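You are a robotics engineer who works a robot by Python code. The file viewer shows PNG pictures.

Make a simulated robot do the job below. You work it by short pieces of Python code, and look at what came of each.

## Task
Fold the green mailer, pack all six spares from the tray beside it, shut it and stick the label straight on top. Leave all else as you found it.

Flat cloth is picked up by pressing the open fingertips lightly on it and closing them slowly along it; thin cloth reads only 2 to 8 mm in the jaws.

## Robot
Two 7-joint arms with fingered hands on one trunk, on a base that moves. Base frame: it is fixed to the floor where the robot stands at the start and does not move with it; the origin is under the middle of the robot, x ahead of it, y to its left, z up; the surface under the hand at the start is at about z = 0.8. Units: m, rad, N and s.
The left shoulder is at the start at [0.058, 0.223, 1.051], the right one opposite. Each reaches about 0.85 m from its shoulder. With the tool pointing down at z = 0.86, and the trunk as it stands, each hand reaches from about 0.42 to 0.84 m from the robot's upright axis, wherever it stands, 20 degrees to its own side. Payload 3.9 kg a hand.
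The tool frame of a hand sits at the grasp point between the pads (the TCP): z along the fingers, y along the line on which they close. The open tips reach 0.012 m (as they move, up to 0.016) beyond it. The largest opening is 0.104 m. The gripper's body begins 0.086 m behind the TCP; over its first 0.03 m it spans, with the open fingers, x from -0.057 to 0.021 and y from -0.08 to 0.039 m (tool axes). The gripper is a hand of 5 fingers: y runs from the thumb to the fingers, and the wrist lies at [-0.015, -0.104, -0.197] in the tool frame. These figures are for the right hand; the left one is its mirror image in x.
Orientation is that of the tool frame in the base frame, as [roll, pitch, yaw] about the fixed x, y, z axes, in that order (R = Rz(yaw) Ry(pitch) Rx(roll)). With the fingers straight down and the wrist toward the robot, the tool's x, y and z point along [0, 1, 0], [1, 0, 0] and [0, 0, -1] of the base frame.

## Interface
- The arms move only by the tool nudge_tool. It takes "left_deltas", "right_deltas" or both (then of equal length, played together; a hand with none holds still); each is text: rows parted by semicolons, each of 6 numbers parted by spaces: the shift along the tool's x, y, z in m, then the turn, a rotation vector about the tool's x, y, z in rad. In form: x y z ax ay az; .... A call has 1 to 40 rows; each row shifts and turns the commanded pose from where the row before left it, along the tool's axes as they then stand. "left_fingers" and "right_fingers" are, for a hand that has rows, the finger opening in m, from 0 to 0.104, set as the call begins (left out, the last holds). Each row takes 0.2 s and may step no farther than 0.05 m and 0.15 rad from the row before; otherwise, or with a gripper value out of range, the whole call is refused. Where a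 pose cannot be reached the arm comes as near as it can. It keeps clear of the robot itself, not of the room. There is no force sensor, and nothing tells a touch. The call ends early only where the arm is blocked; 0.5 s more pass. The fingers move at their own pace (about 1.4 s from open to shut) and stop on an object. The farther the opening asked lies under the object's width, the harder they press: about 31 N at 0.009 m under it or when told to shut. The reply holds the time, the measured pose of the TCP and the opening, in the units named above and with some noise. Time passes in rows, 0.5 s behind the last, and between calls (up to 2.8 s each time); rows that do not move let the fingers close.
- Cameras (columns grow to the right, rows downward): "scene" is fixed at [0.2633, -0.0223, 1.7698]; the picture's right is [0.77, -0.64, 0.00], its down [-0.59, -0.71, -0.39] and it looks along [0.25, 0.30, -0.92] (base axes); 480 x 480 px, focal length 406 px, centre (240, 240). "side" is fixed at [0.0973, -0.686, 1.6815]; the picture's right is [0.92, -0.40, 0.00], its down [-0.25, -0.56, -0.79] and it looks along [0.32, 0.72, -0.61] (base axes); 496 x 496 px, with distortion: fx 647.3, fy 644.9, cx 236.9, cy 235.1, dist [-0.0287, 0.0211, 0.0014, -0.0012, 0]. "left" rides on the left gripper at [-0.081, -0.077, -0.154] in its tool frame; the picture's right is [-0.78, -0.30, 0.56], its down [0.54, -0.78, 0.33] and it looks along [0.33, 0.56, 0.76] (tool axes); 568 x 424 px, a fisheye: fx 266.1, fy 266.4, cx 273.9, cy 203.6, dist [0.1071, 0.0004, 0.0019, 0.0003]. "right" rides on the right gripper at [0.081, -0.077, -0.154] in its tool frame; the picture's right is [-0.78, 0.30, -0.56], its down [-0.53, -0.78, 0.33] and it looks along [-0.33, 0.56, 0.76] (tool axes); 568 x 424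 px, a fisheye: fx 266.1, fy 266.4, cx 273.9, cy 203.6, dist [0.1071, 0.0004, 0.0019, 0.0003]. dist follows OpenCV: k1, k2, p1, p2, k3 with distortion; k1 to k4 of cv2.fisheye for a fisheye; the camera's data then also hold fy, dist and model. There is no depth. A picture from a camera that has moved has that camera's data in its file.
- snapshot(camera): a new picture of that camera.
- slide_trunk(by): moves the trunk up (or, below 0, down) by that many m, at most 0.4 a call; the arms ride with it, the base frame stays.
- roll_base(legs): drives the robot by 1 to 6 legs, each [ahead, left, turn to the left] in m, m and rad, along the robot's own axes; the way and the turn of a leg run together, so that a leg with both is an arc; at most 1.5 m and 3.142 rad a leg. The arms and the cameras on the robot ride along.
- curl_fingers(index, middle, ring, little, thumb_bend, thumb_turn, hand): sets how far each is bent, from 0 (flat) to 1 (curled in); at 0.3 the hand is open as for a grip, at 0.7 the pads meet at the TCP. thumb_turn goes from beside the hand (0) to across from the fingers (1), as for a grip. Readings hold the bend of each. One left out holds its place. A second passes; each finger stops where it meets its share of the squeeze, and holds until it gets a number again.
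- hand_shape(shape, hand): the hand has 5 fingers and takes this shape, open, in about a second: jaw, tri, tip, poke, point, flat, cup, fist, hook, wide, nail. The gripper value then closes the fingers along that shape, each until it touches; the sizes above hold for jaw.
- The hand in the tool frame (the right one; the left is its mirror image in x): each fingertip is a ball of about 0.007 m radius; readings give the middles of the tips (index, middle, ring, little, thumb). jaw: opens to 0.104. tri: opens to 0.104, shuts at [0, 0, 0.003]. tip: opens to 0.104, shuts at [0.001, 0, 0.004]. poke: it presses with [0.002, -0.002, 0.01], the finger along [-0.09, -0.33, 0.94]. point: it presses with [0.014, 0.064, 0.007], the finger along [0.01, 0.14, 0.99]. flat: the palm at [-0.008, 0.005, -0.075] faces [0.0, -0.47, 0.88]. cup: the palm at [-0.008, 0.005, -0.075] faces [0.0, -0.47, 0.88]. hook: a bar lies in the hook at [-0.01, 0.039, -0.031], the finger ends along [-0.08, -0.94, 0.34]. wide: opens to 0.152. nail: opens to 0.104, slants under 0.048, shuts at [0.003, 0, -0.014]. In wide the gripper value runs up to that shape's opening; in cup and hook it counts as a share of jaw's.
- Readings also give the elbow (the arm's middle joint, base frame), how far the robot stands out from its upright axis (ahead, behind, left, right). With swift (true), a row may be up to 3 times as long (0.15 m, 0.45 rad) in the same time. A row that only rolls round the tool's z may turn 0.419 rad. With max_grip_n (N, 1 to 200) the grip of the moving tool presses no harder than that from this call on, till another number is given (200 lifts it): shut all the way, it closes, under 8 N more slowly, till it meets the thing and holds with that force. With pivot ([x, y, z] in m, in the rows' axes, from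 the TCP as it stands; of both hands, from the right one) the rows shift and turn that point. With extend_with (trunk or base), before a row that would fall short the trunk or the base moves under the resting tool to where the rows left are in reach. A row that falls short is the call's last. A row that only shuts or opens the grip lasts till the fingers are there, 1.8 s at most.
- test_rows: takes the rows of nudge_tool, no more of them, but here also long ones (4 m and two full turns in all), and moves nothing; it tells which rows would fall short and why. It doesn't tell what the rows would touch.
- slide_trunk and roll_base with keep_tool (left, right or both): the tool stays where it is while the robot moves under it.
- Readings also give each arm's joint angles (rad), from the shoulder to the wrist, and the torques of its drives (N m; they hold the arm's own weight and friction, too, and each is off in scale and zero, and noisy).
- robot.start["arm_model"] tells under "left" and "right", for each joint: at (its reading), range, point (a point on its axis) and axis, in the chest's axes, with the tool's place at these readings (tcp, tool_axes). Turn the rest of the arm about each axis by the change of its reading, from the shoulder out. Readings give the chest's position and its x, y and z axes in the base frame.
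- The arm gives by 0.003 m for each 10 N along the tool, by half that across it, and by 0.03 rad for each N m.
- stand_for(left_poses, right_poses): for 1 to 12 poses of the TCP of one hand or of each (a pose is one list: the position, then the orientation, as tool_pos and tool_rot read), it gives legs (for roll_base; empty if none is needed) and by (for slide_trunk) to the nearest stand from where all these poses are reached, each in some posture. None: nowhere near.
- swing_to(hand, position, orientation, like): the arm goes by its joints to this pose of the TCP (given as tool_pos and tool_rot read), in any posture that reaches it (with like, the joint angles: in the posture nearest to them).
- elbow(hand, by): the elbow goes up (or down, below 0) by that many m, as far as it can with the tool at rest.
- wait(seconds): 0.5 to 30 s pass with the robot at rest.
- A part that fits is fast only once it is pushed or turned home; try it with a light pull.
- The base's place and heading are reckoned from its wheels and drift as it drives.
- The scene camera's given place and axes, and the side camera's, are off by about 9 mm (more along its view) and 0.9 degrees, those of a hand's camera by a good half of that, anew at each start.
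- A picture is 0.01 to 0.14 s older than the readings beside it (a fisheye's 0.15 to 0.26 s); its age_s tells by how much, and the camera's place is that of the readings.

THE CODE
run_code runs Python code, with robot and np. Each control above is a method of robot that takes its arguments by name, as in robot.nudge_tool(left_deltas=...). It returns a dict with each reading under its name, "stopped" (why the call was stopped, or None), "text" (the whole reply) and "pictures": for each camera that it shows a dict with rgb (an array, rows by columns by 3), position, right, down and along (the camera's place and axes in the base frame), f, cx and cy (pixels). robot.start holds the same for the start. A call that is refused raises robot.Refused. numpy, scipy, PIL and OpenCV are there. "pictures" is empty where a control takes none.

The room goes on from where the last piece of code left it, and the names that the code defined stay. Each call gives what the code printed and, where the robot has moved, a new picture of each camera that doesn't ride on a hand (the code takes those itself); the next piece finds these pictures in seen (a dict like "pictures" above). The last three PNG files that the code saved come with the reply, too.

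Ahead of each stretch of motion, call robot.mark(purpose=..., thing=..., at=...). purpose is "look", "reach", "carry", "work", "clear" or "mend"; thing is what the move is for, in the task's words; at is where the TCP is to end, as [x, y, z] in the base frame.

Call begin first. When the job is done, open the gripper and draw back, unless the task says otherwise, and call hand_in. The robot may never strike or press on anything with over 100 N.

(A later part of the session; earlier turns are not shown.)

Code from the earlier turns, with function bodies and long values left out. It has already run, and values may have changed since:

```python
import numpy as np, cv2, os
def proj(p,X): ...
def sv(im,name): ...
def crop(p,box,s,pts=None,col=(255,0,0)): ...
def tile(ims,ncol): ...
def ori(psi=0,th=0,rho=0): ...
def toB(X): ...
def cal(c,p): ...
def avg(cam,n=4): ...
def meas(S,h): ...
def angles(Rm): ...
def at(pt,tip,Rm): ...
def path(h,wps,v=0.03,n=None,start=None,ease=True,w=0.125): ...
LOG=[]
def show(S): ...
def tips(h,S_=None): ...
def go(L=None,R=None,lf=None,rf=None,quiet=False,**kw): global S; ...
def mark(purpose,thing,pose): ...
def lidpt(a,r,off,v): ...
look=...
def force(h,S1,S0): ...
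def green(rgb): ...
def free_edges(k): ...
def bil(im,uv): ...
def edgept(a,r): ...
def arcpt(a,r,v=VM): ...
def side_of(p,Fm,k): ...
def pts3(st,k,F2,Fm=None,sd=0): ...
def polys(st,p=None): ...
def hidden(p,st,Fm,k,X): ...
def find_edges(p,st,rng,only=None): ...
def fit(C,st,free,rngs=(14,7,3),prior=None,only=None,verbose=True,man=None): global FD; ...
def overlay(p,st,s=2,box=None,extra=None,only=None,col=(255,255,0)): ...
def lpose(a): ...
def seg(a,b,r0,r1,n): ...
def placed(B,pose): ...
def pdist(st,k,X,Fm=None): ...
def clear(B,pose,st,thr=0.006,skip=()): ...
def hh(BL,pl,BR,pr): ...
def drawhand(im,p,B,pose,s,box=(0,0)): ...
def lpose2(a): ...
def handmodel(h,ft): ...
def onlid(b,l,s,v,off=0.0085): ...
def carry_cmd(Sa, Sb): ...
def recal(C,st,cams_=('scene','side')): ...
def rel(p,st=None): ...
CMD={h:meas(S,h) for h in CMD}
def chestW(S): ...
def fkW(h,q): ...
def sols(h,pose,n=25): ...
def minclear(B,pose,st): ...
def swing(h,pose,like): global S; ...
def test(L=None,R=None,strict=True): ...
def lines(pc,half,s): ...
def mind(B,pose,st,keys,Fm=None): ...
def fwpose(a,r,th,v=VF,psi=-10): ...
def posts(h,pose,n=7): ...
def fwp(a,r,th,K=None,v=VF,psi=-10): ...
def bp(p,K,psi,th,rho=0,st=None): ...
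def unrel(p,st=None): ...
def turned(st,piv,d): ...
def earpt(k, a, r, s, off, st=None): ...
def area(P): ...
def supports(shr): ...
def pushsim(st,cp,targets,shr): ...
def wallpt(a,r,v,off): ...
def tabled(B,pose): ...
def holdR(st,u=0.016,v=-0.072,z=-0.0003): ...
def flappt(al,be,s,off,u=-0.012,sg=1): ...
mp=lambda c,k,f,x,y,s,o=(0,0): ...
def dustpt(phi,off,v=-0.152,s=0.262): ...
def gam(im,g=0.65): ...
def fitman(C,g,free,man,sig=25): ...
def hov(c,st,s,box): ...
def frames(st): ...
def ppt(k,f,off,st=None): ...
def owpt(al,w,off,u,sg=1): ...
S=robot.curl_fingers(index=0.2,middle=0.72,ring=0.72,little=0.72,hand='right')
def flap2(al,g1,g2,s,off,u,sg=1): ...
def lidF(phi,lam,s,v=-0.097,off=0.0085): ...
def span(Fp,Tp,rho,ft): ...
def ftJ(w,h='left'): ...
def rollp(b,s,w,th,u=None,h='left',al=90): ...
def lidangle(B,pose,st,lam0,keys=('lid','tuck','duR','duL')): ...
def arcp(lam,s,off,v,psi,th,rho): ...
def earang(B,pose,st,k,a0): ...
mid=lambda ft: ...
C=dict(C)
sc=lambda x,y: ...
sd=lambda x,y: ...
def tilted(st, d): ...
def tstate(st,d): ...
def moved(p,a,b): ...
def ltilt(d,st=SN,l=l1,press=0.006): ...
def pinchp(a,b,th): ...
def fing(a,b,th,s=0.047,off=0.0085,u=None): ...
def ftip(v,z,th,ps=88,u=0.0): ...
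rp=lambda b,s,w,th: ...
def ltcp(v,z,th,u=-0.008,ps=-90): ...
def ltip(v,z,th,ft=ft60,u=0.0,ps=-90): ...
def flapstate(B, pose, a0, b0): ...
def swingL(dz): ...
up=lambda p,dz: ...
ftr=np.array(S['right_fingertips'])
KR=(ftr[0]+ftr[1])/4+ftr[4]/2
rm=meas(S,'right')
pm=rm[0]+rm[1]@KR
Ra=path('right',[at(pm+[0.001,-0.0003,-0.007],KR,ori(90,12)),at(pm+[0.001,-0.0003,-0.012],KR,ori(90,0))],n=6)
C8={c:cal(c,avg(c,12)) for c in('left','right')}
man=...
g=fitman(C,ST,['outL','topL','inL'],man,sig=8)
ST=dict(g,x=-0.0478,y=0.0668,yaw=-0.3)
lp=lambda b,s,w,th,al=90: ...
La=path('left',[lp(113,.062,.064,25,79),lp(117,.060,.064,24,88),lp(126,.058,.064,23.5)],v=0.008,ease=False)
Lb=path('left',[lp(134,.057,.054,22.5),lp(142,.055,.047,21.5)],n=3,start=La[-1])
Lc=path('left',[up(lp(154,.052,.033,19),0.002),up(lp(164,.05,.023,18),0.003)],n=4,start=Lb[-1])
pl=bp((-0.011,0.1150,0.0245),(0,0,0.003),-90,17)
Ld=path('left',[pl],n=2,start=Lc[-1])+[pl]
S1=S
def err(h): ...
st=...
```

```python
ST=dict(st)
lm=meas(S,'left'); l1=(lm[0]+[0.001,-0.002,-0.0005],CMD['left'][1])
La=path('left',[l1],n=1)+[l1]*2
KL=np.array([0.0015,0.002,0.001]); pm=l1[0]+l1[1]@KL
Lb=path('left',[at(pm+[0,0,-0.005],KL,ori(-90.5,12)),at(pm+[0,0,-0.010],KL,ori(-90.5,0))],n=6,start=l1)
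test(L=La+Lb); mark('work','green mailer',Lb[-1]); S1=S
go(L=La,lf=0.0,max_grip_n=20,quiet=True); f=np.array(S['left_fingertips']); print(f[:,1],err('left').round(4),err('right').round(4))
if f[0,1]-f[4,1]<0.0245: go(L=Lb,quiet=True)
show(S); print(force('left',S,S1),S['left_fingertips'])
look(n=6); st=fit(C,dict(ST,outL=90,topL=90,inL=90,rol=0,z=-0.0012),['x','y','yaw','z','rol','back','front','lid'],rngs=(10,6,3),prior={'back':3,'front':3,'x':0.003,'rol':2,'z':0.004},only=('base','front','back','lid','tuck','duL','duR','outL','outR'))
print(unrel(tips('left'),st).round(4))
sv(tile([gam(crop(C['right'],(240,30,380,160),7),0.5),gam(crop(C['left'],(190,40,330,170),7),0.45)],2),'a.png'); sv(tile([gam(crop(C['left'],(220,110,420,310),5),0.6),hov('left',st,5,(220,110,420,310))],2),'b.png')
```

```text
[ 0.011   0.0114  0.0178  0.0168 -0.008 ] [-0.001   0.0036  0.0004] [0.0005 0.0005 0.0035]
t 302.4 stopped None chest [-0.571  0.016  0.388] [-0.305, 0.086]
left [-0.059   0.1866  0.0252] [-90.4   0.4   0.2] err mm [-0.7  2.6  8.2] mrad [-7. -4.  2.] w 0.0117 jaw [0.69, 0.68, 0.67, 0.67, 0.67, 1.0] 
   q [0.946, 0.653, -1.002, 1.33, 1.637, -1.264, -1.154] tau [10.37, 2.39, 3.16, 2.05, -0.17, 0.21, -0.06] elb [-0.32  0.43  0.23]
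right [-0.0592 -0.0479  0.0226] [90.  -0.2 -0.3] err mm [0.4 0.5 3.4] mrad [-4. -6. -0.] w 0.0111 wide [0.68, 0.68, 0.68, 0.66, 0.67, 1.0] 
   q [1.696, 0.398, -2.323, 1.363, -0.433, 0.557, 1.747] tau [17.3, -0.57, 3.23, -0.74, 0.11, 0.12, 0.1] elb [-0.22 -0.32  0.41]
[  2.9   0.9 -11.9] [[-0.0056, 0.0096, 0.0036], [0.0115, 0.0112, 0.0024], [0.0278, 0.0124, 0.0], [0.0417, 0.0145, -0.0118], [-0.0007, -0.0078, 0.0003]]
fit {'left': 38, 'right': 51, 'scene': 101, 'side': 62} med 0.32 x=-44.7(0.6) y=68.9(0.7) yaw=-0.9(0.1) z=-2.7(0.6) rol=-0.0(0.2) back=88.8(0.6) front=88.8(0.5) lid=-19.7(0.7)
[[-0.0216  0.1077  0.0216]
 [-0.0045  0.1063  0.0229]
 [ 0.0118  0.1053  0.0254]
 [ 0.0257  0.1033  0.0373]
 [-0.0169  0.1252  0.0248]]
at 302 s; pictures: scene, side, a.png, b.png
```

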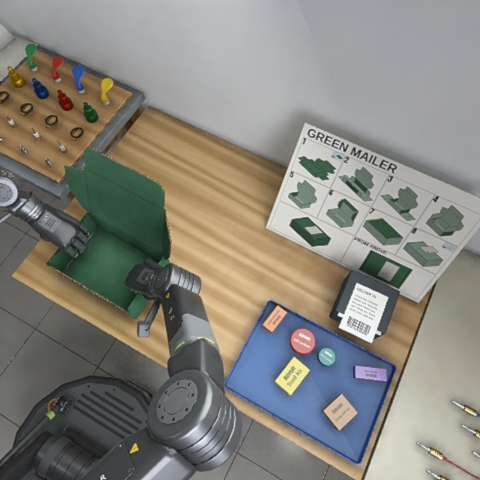

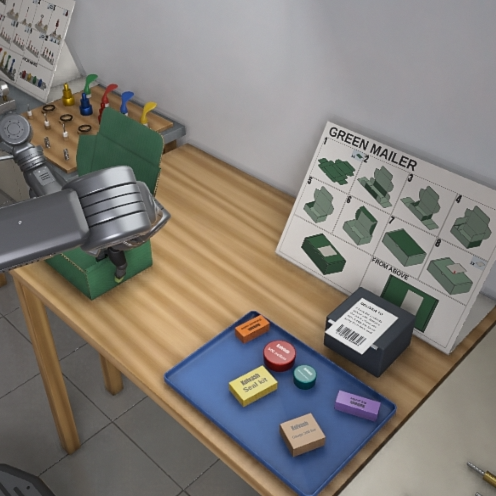

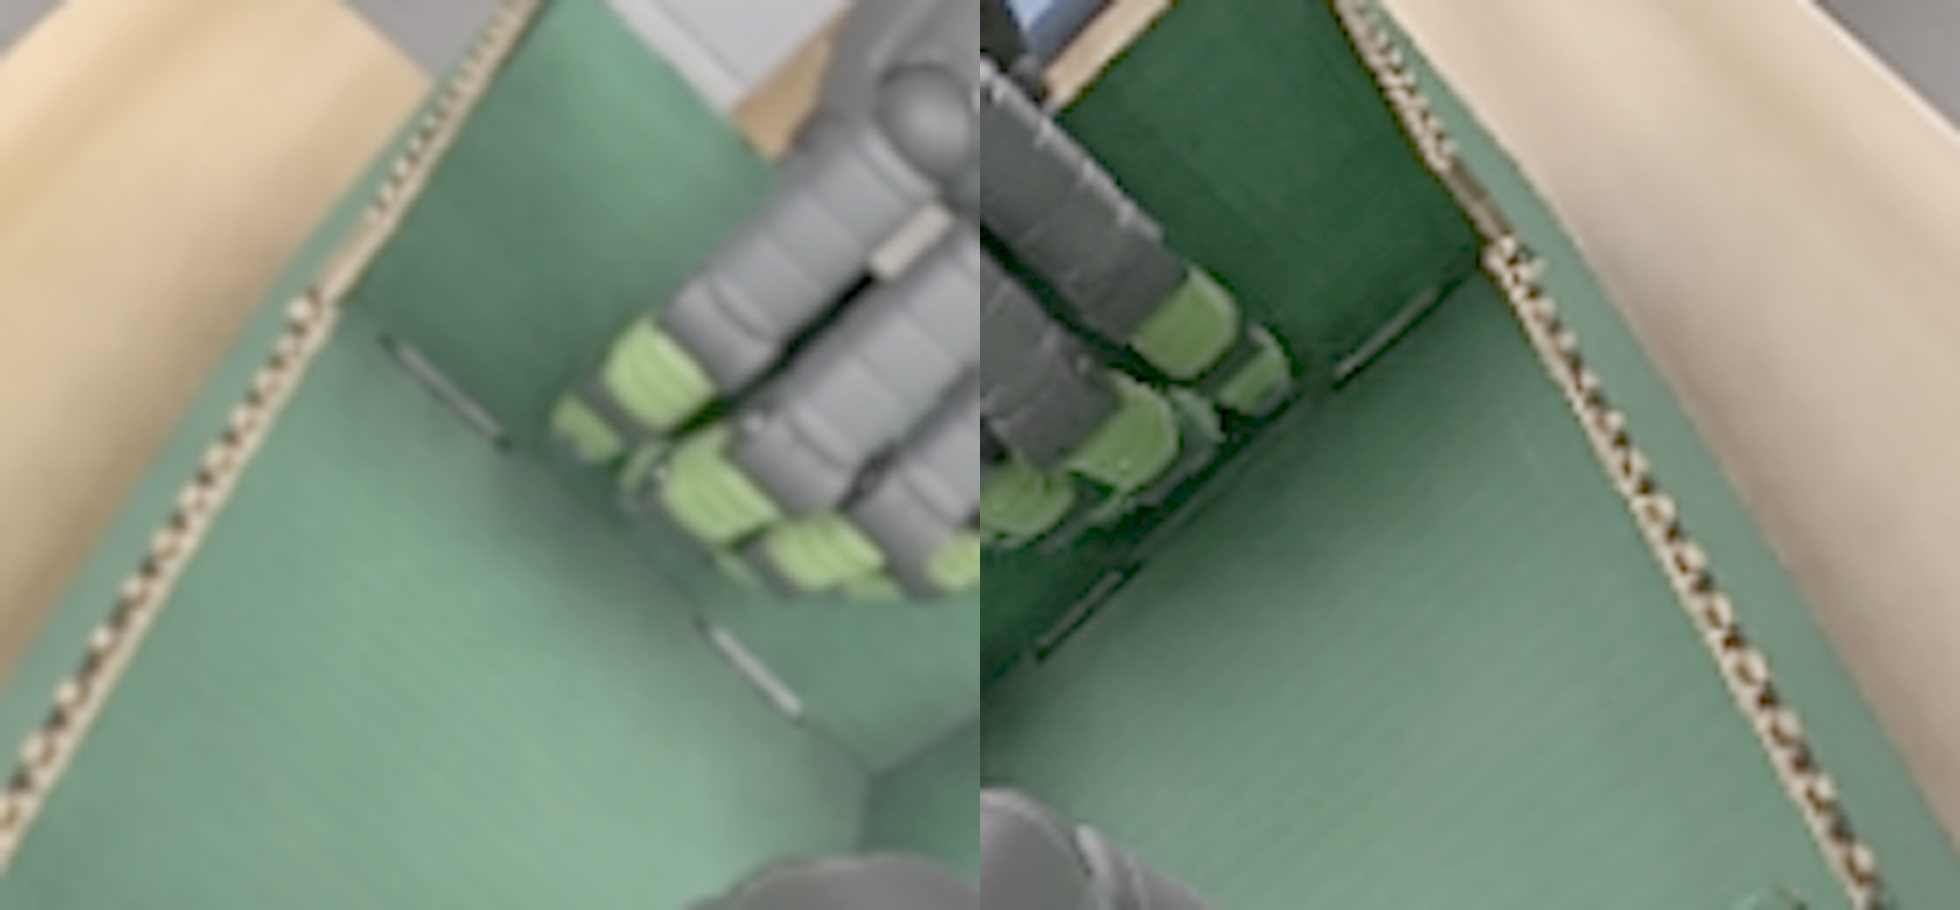

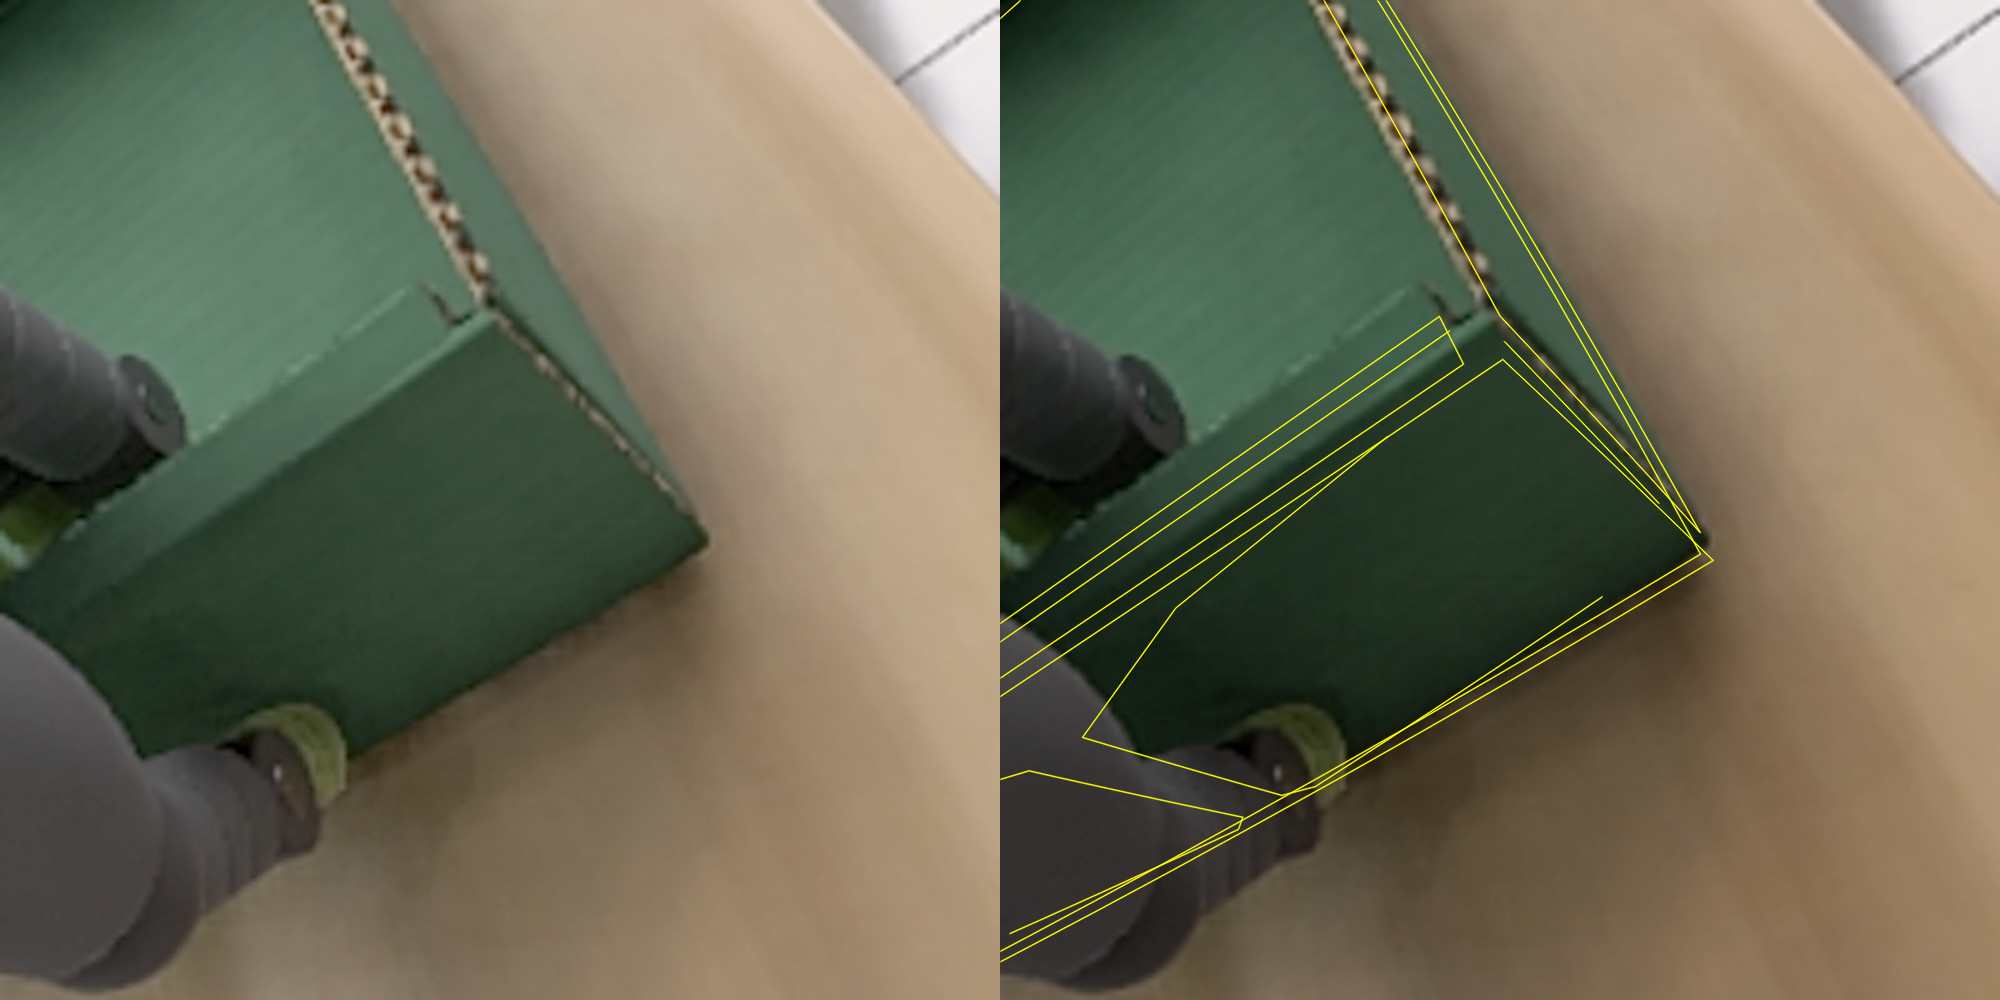

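```python
print([i for i,l in enumerate(LOG) if 'click' in l['text'].lower()])
ST=dict(st,z=-0.0012,rol=0,y=0.068)
C8={c:cal(c,avg(c,12)) for c in('left','right')}
def strip_pts(c,sd,g):
    s2=dict(ST); s2['top'+sd]=g; s2['in'+sd]=180-g; Fm=frames(s2); sg=1 if sd=='L' else -1
    P=lambda k,x,y,z:Fm[k][0]@np.array([x,sg*y,z])+Fm[k][1]
    return proj(C8[c],toB(np.array([P('out'+sd,-0.0775,0.19,-0.0013),P('out'+sd,-0.0775,0.19,0.0013),P('top'+sd,-0.074,0.19,-0.0013),P('top'+sd,-0.074,0.1967,-0.0013),P('in'+sd,-0.074,0.1967,-0.0013),P('out'+sd,-0.0775,0.1185,-0.0013)])))
for c,sd in(('left','L'),('right','R')):
    for g in(95,90,80,70,60):
        q=strip_pts(c,sd,g); print(c,g,q[0].round(1),(q[1:]-q[0]).round(1).tolist())
sv(tile([gam(crop(C8['left'],(285,155,335,195),20),0.6),gam(crop(C8['right'],(215,150,265,190),20),0.8)],2),'a.png')
sv(tile([gam(crop(C8['right'],(280,60,370,150),11),0.6),gam(crop(C8['left'],(185,65,275,155),11),0.42)],2),'b.png')
```

```text
[]
left 95 [317.9 178.7] [[-2.0, -3.8], [-8.0, 0.8], [-12.2, -8.2], [-11.8, -8.7], [43.0, 41.2]]
left 90 [317.9 178.7] [[-2.0, -3.8], [-7.9, 1.0], [-12.7, -8.6], [-12.4, -9.2], [43.0, 41.2]]
left 80 [317.9 178.7] [[-2.0, -3.8], [-7.7, 1.3], [-13.5, -9.1], [-13.4, -10.1], [43.0, 41.2]]
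left 70 [317.9 178.7] [[-2.0, -3.8], [-7.5, 1.7], [-14.1, -9.3], [-14.2, -10.6], [43.0, 41.2]]
left 60 [317.9 178.7] [[-2.0, -3.8], [-7.2, 2.0], [-14.6, -9.1], [-14.9, -10.9], [43.0, 41.2]]
right 95 [224.  171.9] [[2.2, -3.7], [8.0, 1.0], [12.8, -7.7], [12.5, -8.2], [-40.3, 42.7]]
right 90 [224.  171.9] [[2.2, -3.7], [7.9, 1.1], [13.2, -8.1], [13.1, -8.7], [-40.3, 42.7]]
right 80 [224.  171.9] [[2.2, -3.7], [7.7, 1.5], [14.0, -8.7], [14.0, -9.6], [-40.3, 42.7]]
right 70 [224.  171.9] [[2.2, -3.7], [7.5, 1.8], [14.5, -8.9], [14.8, -10.2], [-40.3, 42.7]]
right 60 [224.  171.9] [[2.2, -3.7], [7.2, 2.2], [14.8, -8.8], [15.3, -10.5], [-40.3, 42.7]]
at 302 s; pictures: a.png, b.png
```

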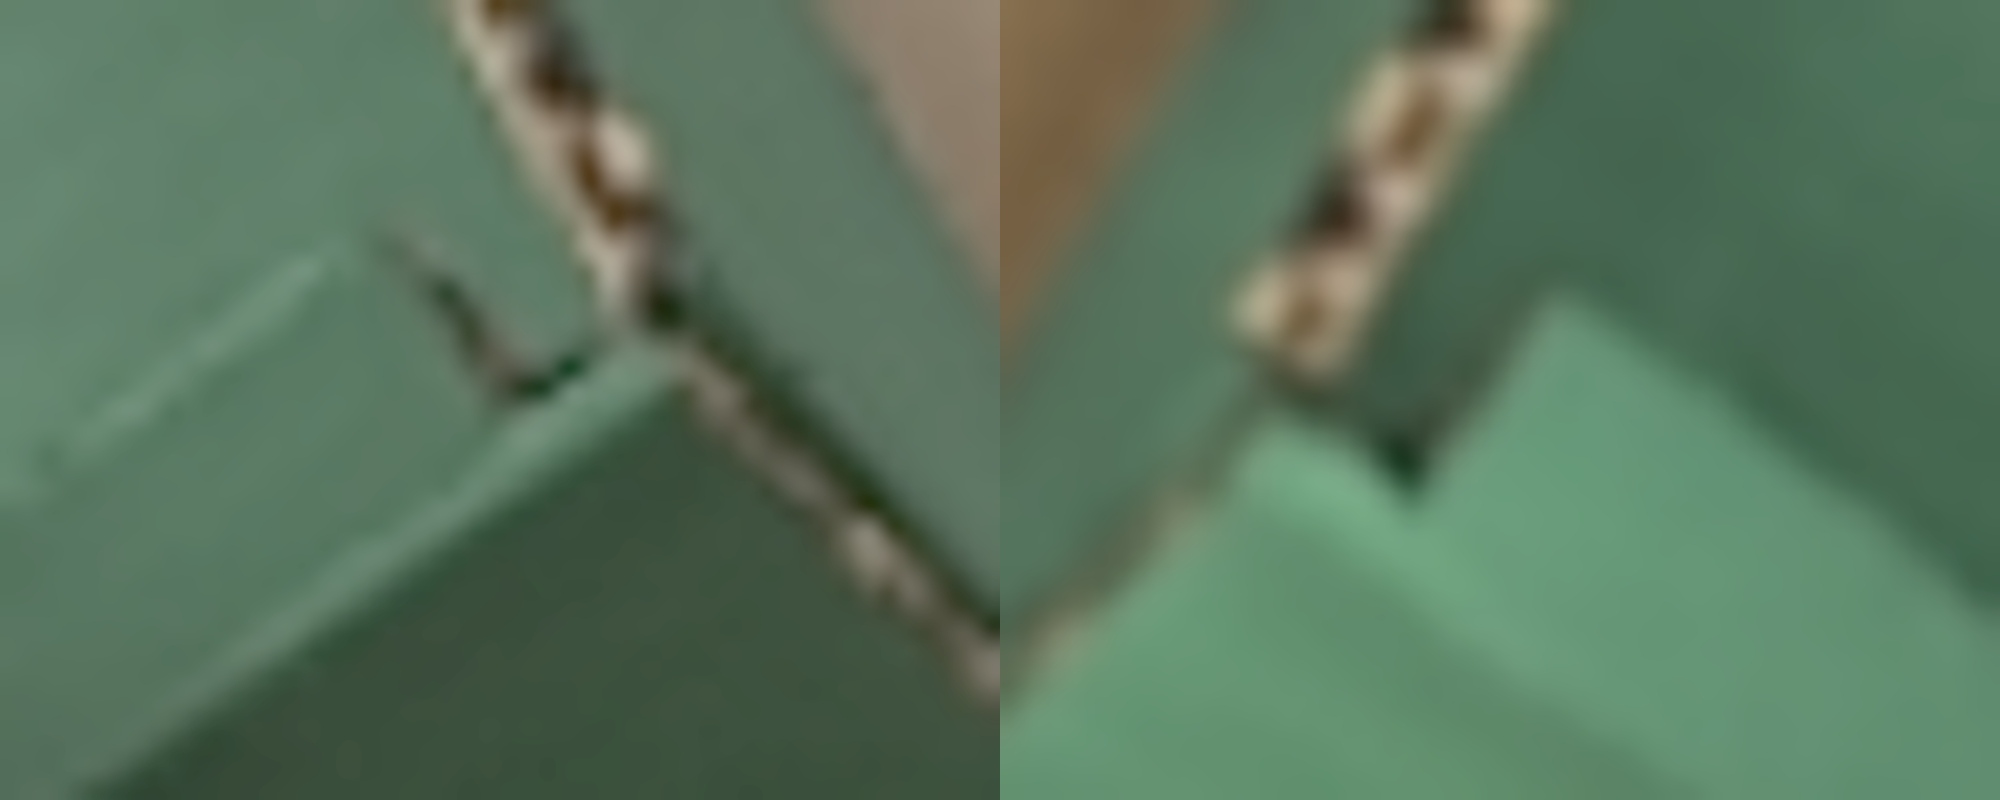

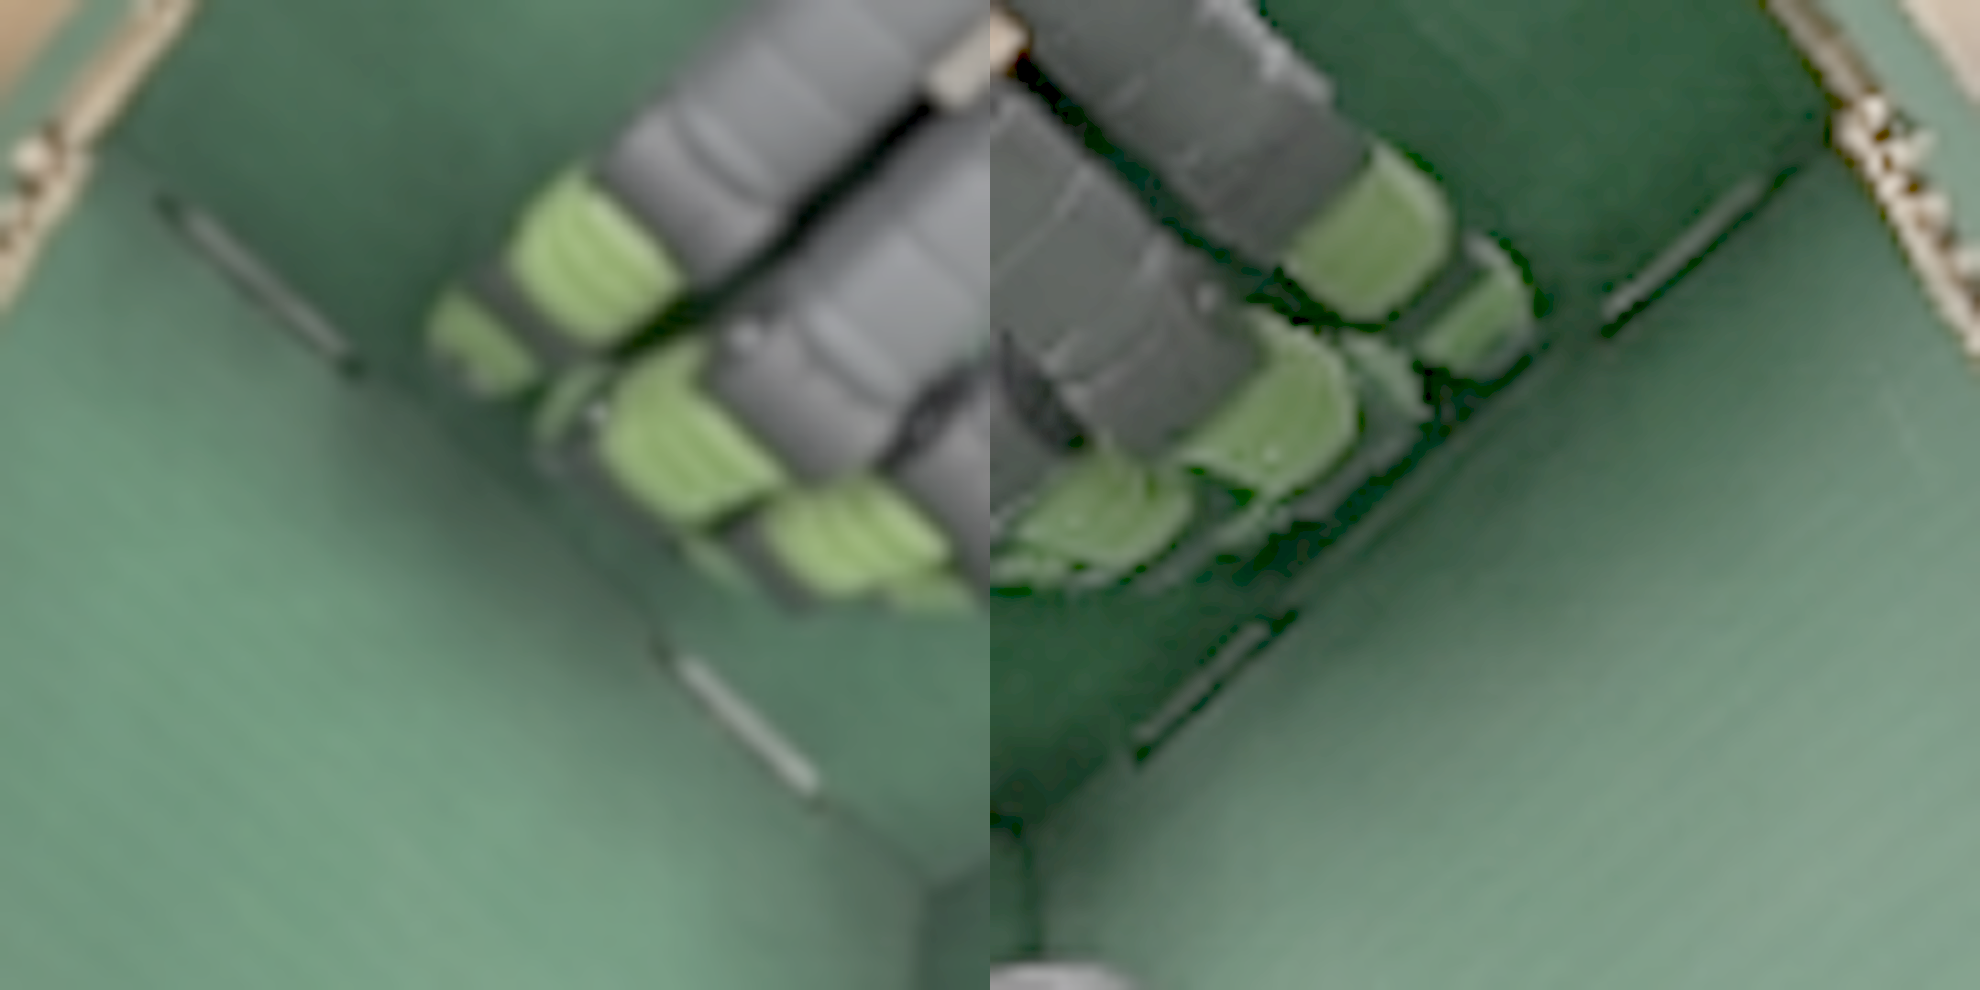

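```python
def rolled(h,th,dz=0.0,dv=0.0):
    f=np.array(S[h+'_fingertips']); K=(f[0]+f[1])/4+f[4]/2; p=CMD[h][0]+CMD[h][1]@K; a=angles(CMD[h][1])
    return at(p+[0,dv,dz],K,ori(a[0],th))
pL=rolled('left',-15,0.002,0.0015); pR=rolled('right',-15,-0.001)
La=path('left',[pL],n=5); Ra=path('right',[pR],n=5)
BLc=handmodel('left',S['left_fingertips']); BRc=handmodel('right',S['right_fingertips'])
print(clear(BLc,up(pL,0.006),ST,0.004),clear(BRc,up(pR,0.005),ST,0.004),hh(BLc,pL,BRc,pR))
ok=test(L=La,R=Ra,strict=False)
if ok:
    mark('work','green mailer',pR); S1=S; go(L=La,R=Ra); print(force('left',S,S1),force('right',S,S1),np.array(S['left_fingertips'])[:,1],np.array(S['right_fingertips'])[:,1])
    C8={c:cal(c,avg(c,12)) for c in('left','right')}
    bx={}
    for c,sd in(('left','L'),('right','R')):
        for g in(95,90,80,70):
            q=strip_pts(c,sd,g); print(c,g,q[0].round(1),(q[1:]-q[0]).round(1).tolist())
        x0,y0=(q[0]+[-28 if c=='left' else -12,-26]).astype(int); bx[c]=(x0,y0,x0+45,y0+40)
    print(bx); sv(tile([gam(crop(C8[c],bx[c],20),0.7) for c in bx],2),'a.png')
    def tabbox(c,sg):
        x0,y0=(proj(C8[c],toB(rel((0,sg*0.112,0.002))))[0]-45).astype(int); y0=max(y0,0); return (x0,y0,x0+90,y0+90)
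    sv(tile([gam(crop(C8['right'],tabbox('right',1),11),0.6),gam(crop(C8['left'],tabbox('left',-1),11),0.42)],2),'b.png')
```

```text
['index_tip/feL 2', 'index_tip/outL 1', 'index_tip/inL -5', 'middle_tip/outL 3', 'middle_tip/inL -4', 'ring_tip/inL -2', 'little_tip/inL 3', 'thumb_tip/feL -4', 'thumb_tip/outL -3', 'thumb_tip/inL 3', 'thumb/feL 2', 'thumb/outL 1', 'thumb/topL 1'] ['index_tip/feR 0', 'index_tip/outR 4', 'index_tip/inR -3', 'middle_tip/feR 1', 'middle_tip/beR 3', 'middle_tip/inR -3', 'ring_tip/beR 3', 'ring_tip/inR -0', 'thumb_tip/feR -0', 'thumb_tip/outR -4', 'thumb_tip/inR 3', 'thumb/outR -2', 'thumb/topR -2', 'thumb/inR 3'] (0.119, 'palm', 'palm')
every row is in reach
t 303.9 stopped None chest [-0.572  0.018  0.388] [-0.305, 0.086]
left [-0.0572  0.1848  0.024 ] [-90.7 -14.2   0.2] err mm [ 1.1 -0.2  4.7] mrad [-14.  -4.  -5.] w 0.0113 jaw [0.7, 0.69, 0.68, 0.68, 0.67, 1.0] 
   q [1.045, 0.6, -1.127, 1.384, 1.428, -1.34, -0.948] tau [12.49, 3.66, 5.03, 1.27, -0.27, 0.26, -0.12] elb [-0.29  0.41  0.25]
right [-0.0599 -0.0447  0.0242] [ 89.9 -14.9  -0.2] err mm [-0.3  3.   5.7] mrad [ 1. -4. -0.] w 0.0103 wide [0.69, 0.7, 0.68, 0.66, 0.68, 1.0] 
   q [1.773, 0.241, -2.395, 1.349, -0.724, 0.609, 2.143] tau [16.7, 0.46, 2.27, -1.83, -0.22, 0.15, 0.04] elb [-0.21 -0.27  0.43]
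[1.1 1.9 4.1] [ 1.5 -1.9 -1.3] [ 0.0096  0.0112  0.0105  0.0122 -0.0089] [ 0.0114  0.0115  0.0112  0.0154 -0.009 ]
left 95 [331.5 200.1] [[-2.7, -4.5], [-8.3, 1.1], [-14.5, -10.1], [-14.8, -11.6], [26.8, 13.9]]
left 90 [331.5 200.1] [[-2.7, -4.5], [-8.2, 1.3], [-14.8, -10.2], [-15.2, -11.9], [26.8, 13.9]]
left 80 [331.5 200.1] [[-2.7, -4.5], [-7.9, 1.7], [-15.3, -10.1], [-15.9, -12.2], [26.8, 13.9]]
left 70 [331.5 200.1] [[-2.7, -4.5], [-7.7, 2.1], [-15.5, -9.6], [-16.4, -12.1], [26.8, 13.9]]
right 95 [207.6 194.2] [[2.9, -4.5], [8.4, 1.3], [15.2, -9.9], [15.6, -11.4], [-22.7, 15.2]]
right 90 [207.6 194.2] [[2.9, -4.5], [8.2, 1.5], [15.4, -10.0], [16.0, -11.7], [-22.7, 15.2]]
right 80 [207.6 194.2] [[2.9, -4.5], [8.0, 1.9], [15.7, -9.9], [16.6, -12.0], [-22.7, 15.2]]
right 70 [207.6 194.2] [[2.9, -4.5], [7.7, 2.3], [15.8, -9.5], [17.0, -11.9], [-22.7, 15.2]]
{'left': (np.int64(303), np.int64(174), np.int64(348), np.int64(214)), 'right': (np.int64(195), np.int64(168), np.int64(240), np.int64(208))}
at 304 s; pictures: scene, side, a.png, b.png
```

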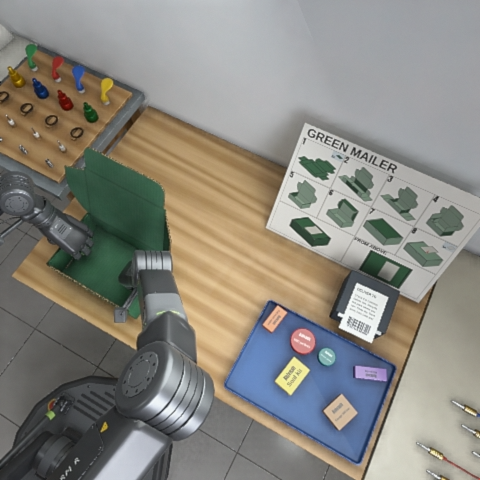

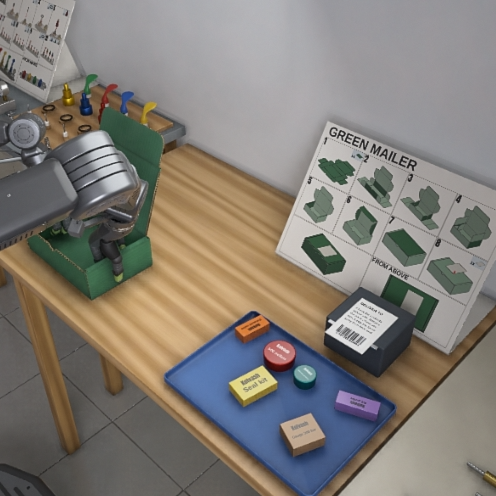

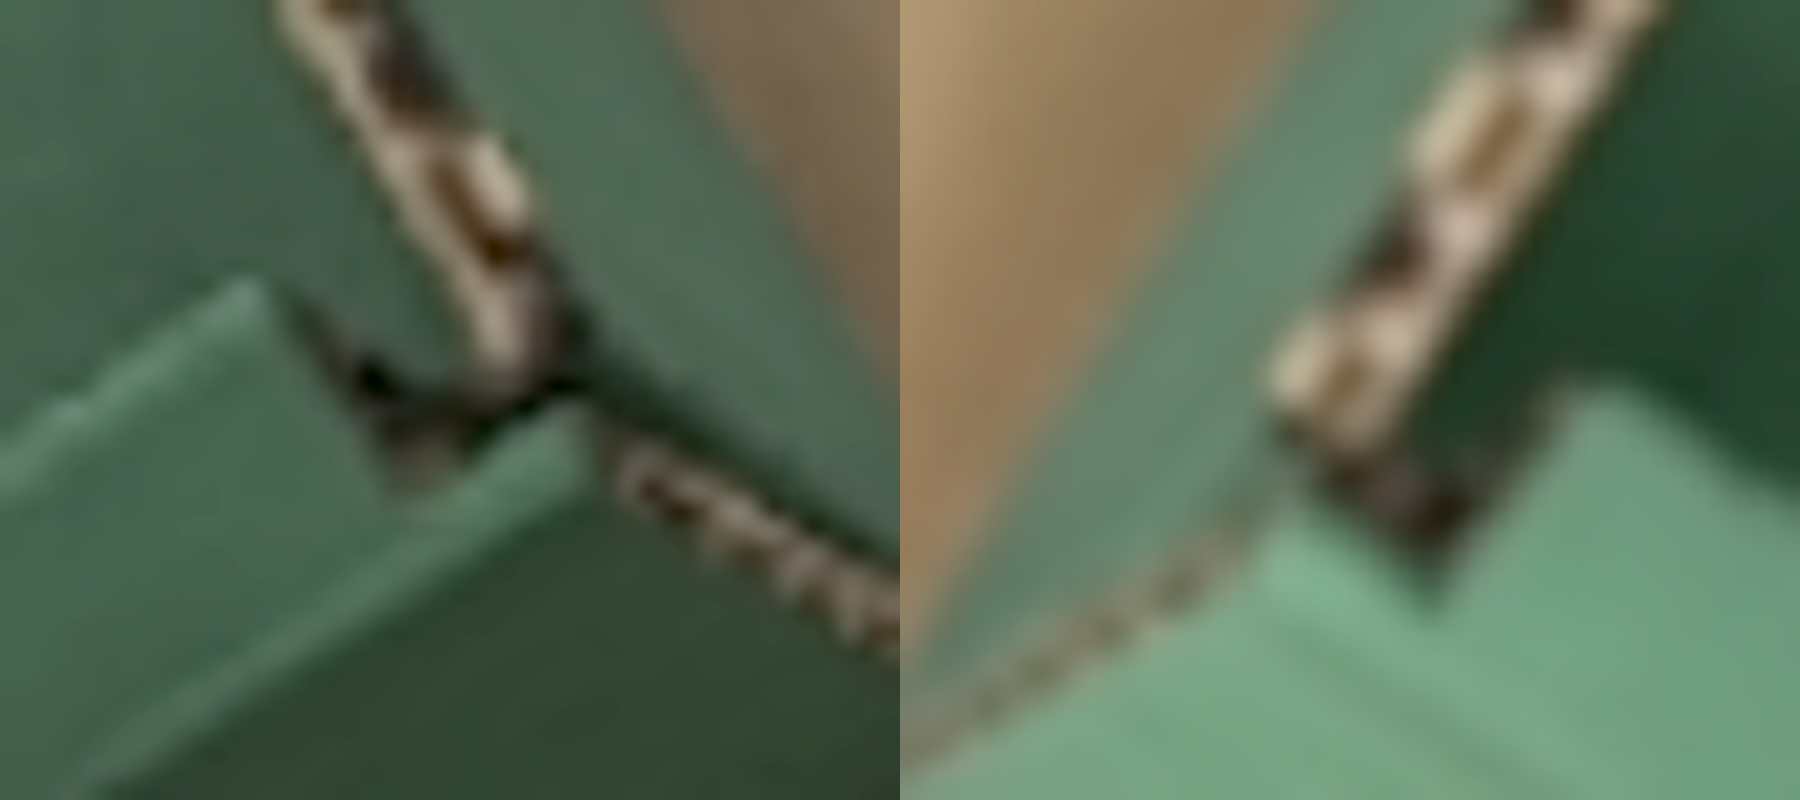

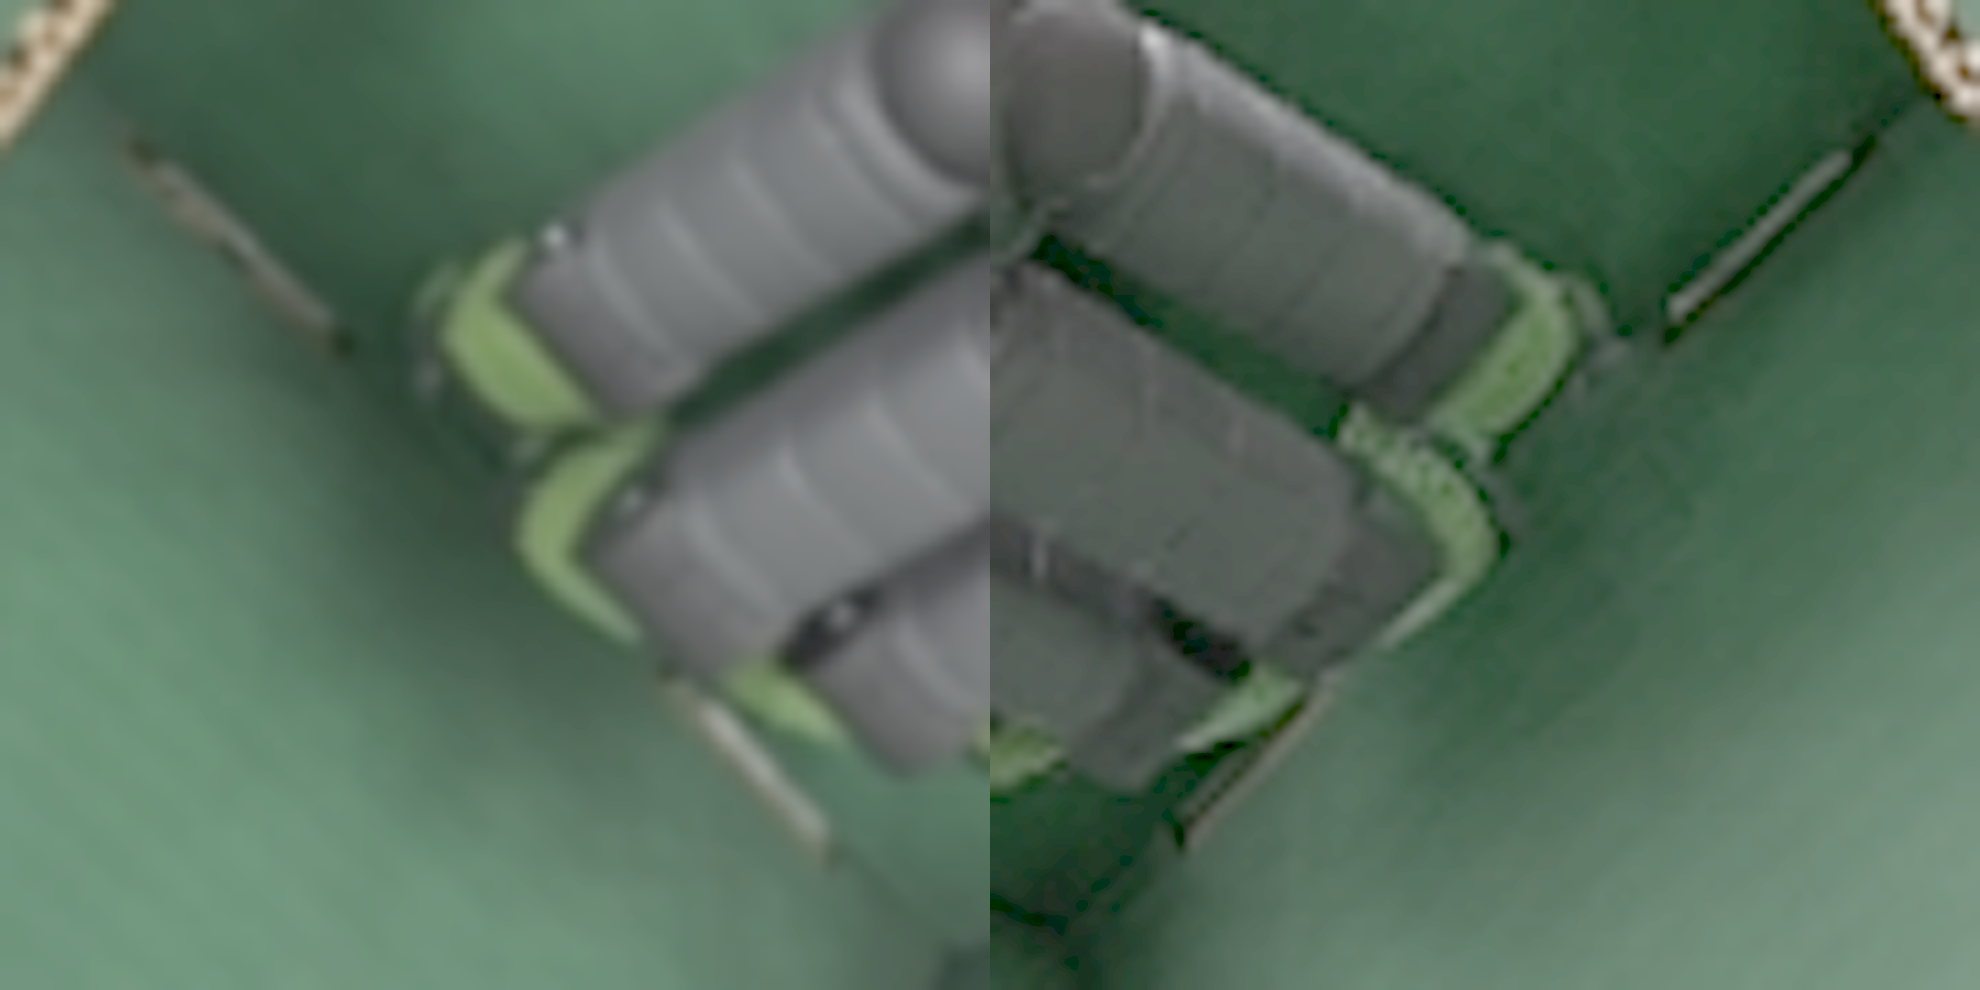

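```python
rm=meas(S,'right'); r1=(rm[0]+[0,-0.001,-0.001],CMD['right'][1]); r2=(rm[0]+[0,-0.001,0.008],ori(90,-3))
Ra=[CMD['right']]+path('right',[r1,r2],n=4)
test(R=Ra); mark('clear','green mailer',r2); go(R=Ra,rf=0.034,max_grip_n=200)
look(n=8); st=fit(C,dict(ST),['x','y','yaw','back','front','lid'],rngs=(8,5,3),prior={'back':3,'front':3,'x':0.003},only=('base','front','back','lid','tuck','duL','duR','outL','outR'))
C8=C
def tabbox(c,sg,r=55):
    x0,y0=(proj(C[c],toB(rel((0,sg*0.112,0.002))))[0]-r).astype(int); y0=max(y0,0); return (x0,y0,x0+2*r,y0+2*r)
sv(tile([gam(crop(C['right'],tabbox('right',1),9),0.6),gam(crop(C['left'],tabbox('left',-1),9),0.42)],2),'b.png')
sv(tile([gam(crop(C['right'],(150,80,350,280),5),0.7),gam(crop(C['left'],(100,0,400,300),3),0.6)],2),'a.png')
```

```text
t 306.2 stopped None chest [-0.569  0.016  0.389] [-0.305, 0.086]
left [-0.0568  0.185   0.0241] [-90.6 -14.1   0.2] err mm [1.4 0.  4.8] mrad [-16.  -4.  -3.] w 0.0102 jaw [0.69, 0.68, 0.68, 0.68, 0.67, 1.0] 
   q [1.044, 0.6, -1.127, 1.384, 1.428, -1.34, -0.949] tau [12.58, 3.36, 4.65, 1.47, -0.4, 0.21, -0.09] elb [-0.29  0.41  0.25]
right [-0.0608 -0.0442  0.0341] [90.1 -3.2  0.2] err mm [-0.9  1.6  1.9] mrad [-3.  3.  2.] w 0.0347 wide [0.56, 0.57, 0.56, 0.57, 0.56, 1.0] 
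   q [1.665, 0.426, -2.194, 1.382, -0.728, 0.625, 1.997] tau [19.34, 0.24, 4.84, -1.41, 0.16, 0.0, 0.03] elb [-0.22 -0.32  0.4 ]
fit {'left': 24, 'right': 46, 'scene': 98, 'side': 62} med 0.29 x=-43.7(0.6) y=68.9(0.6) yaw=-0.9(0.1) back=89.4(0.6) front=88.4(0.4) lid=-20.3(0.7)
at 306 s; pictures: scene, side, b.png, a.png
```

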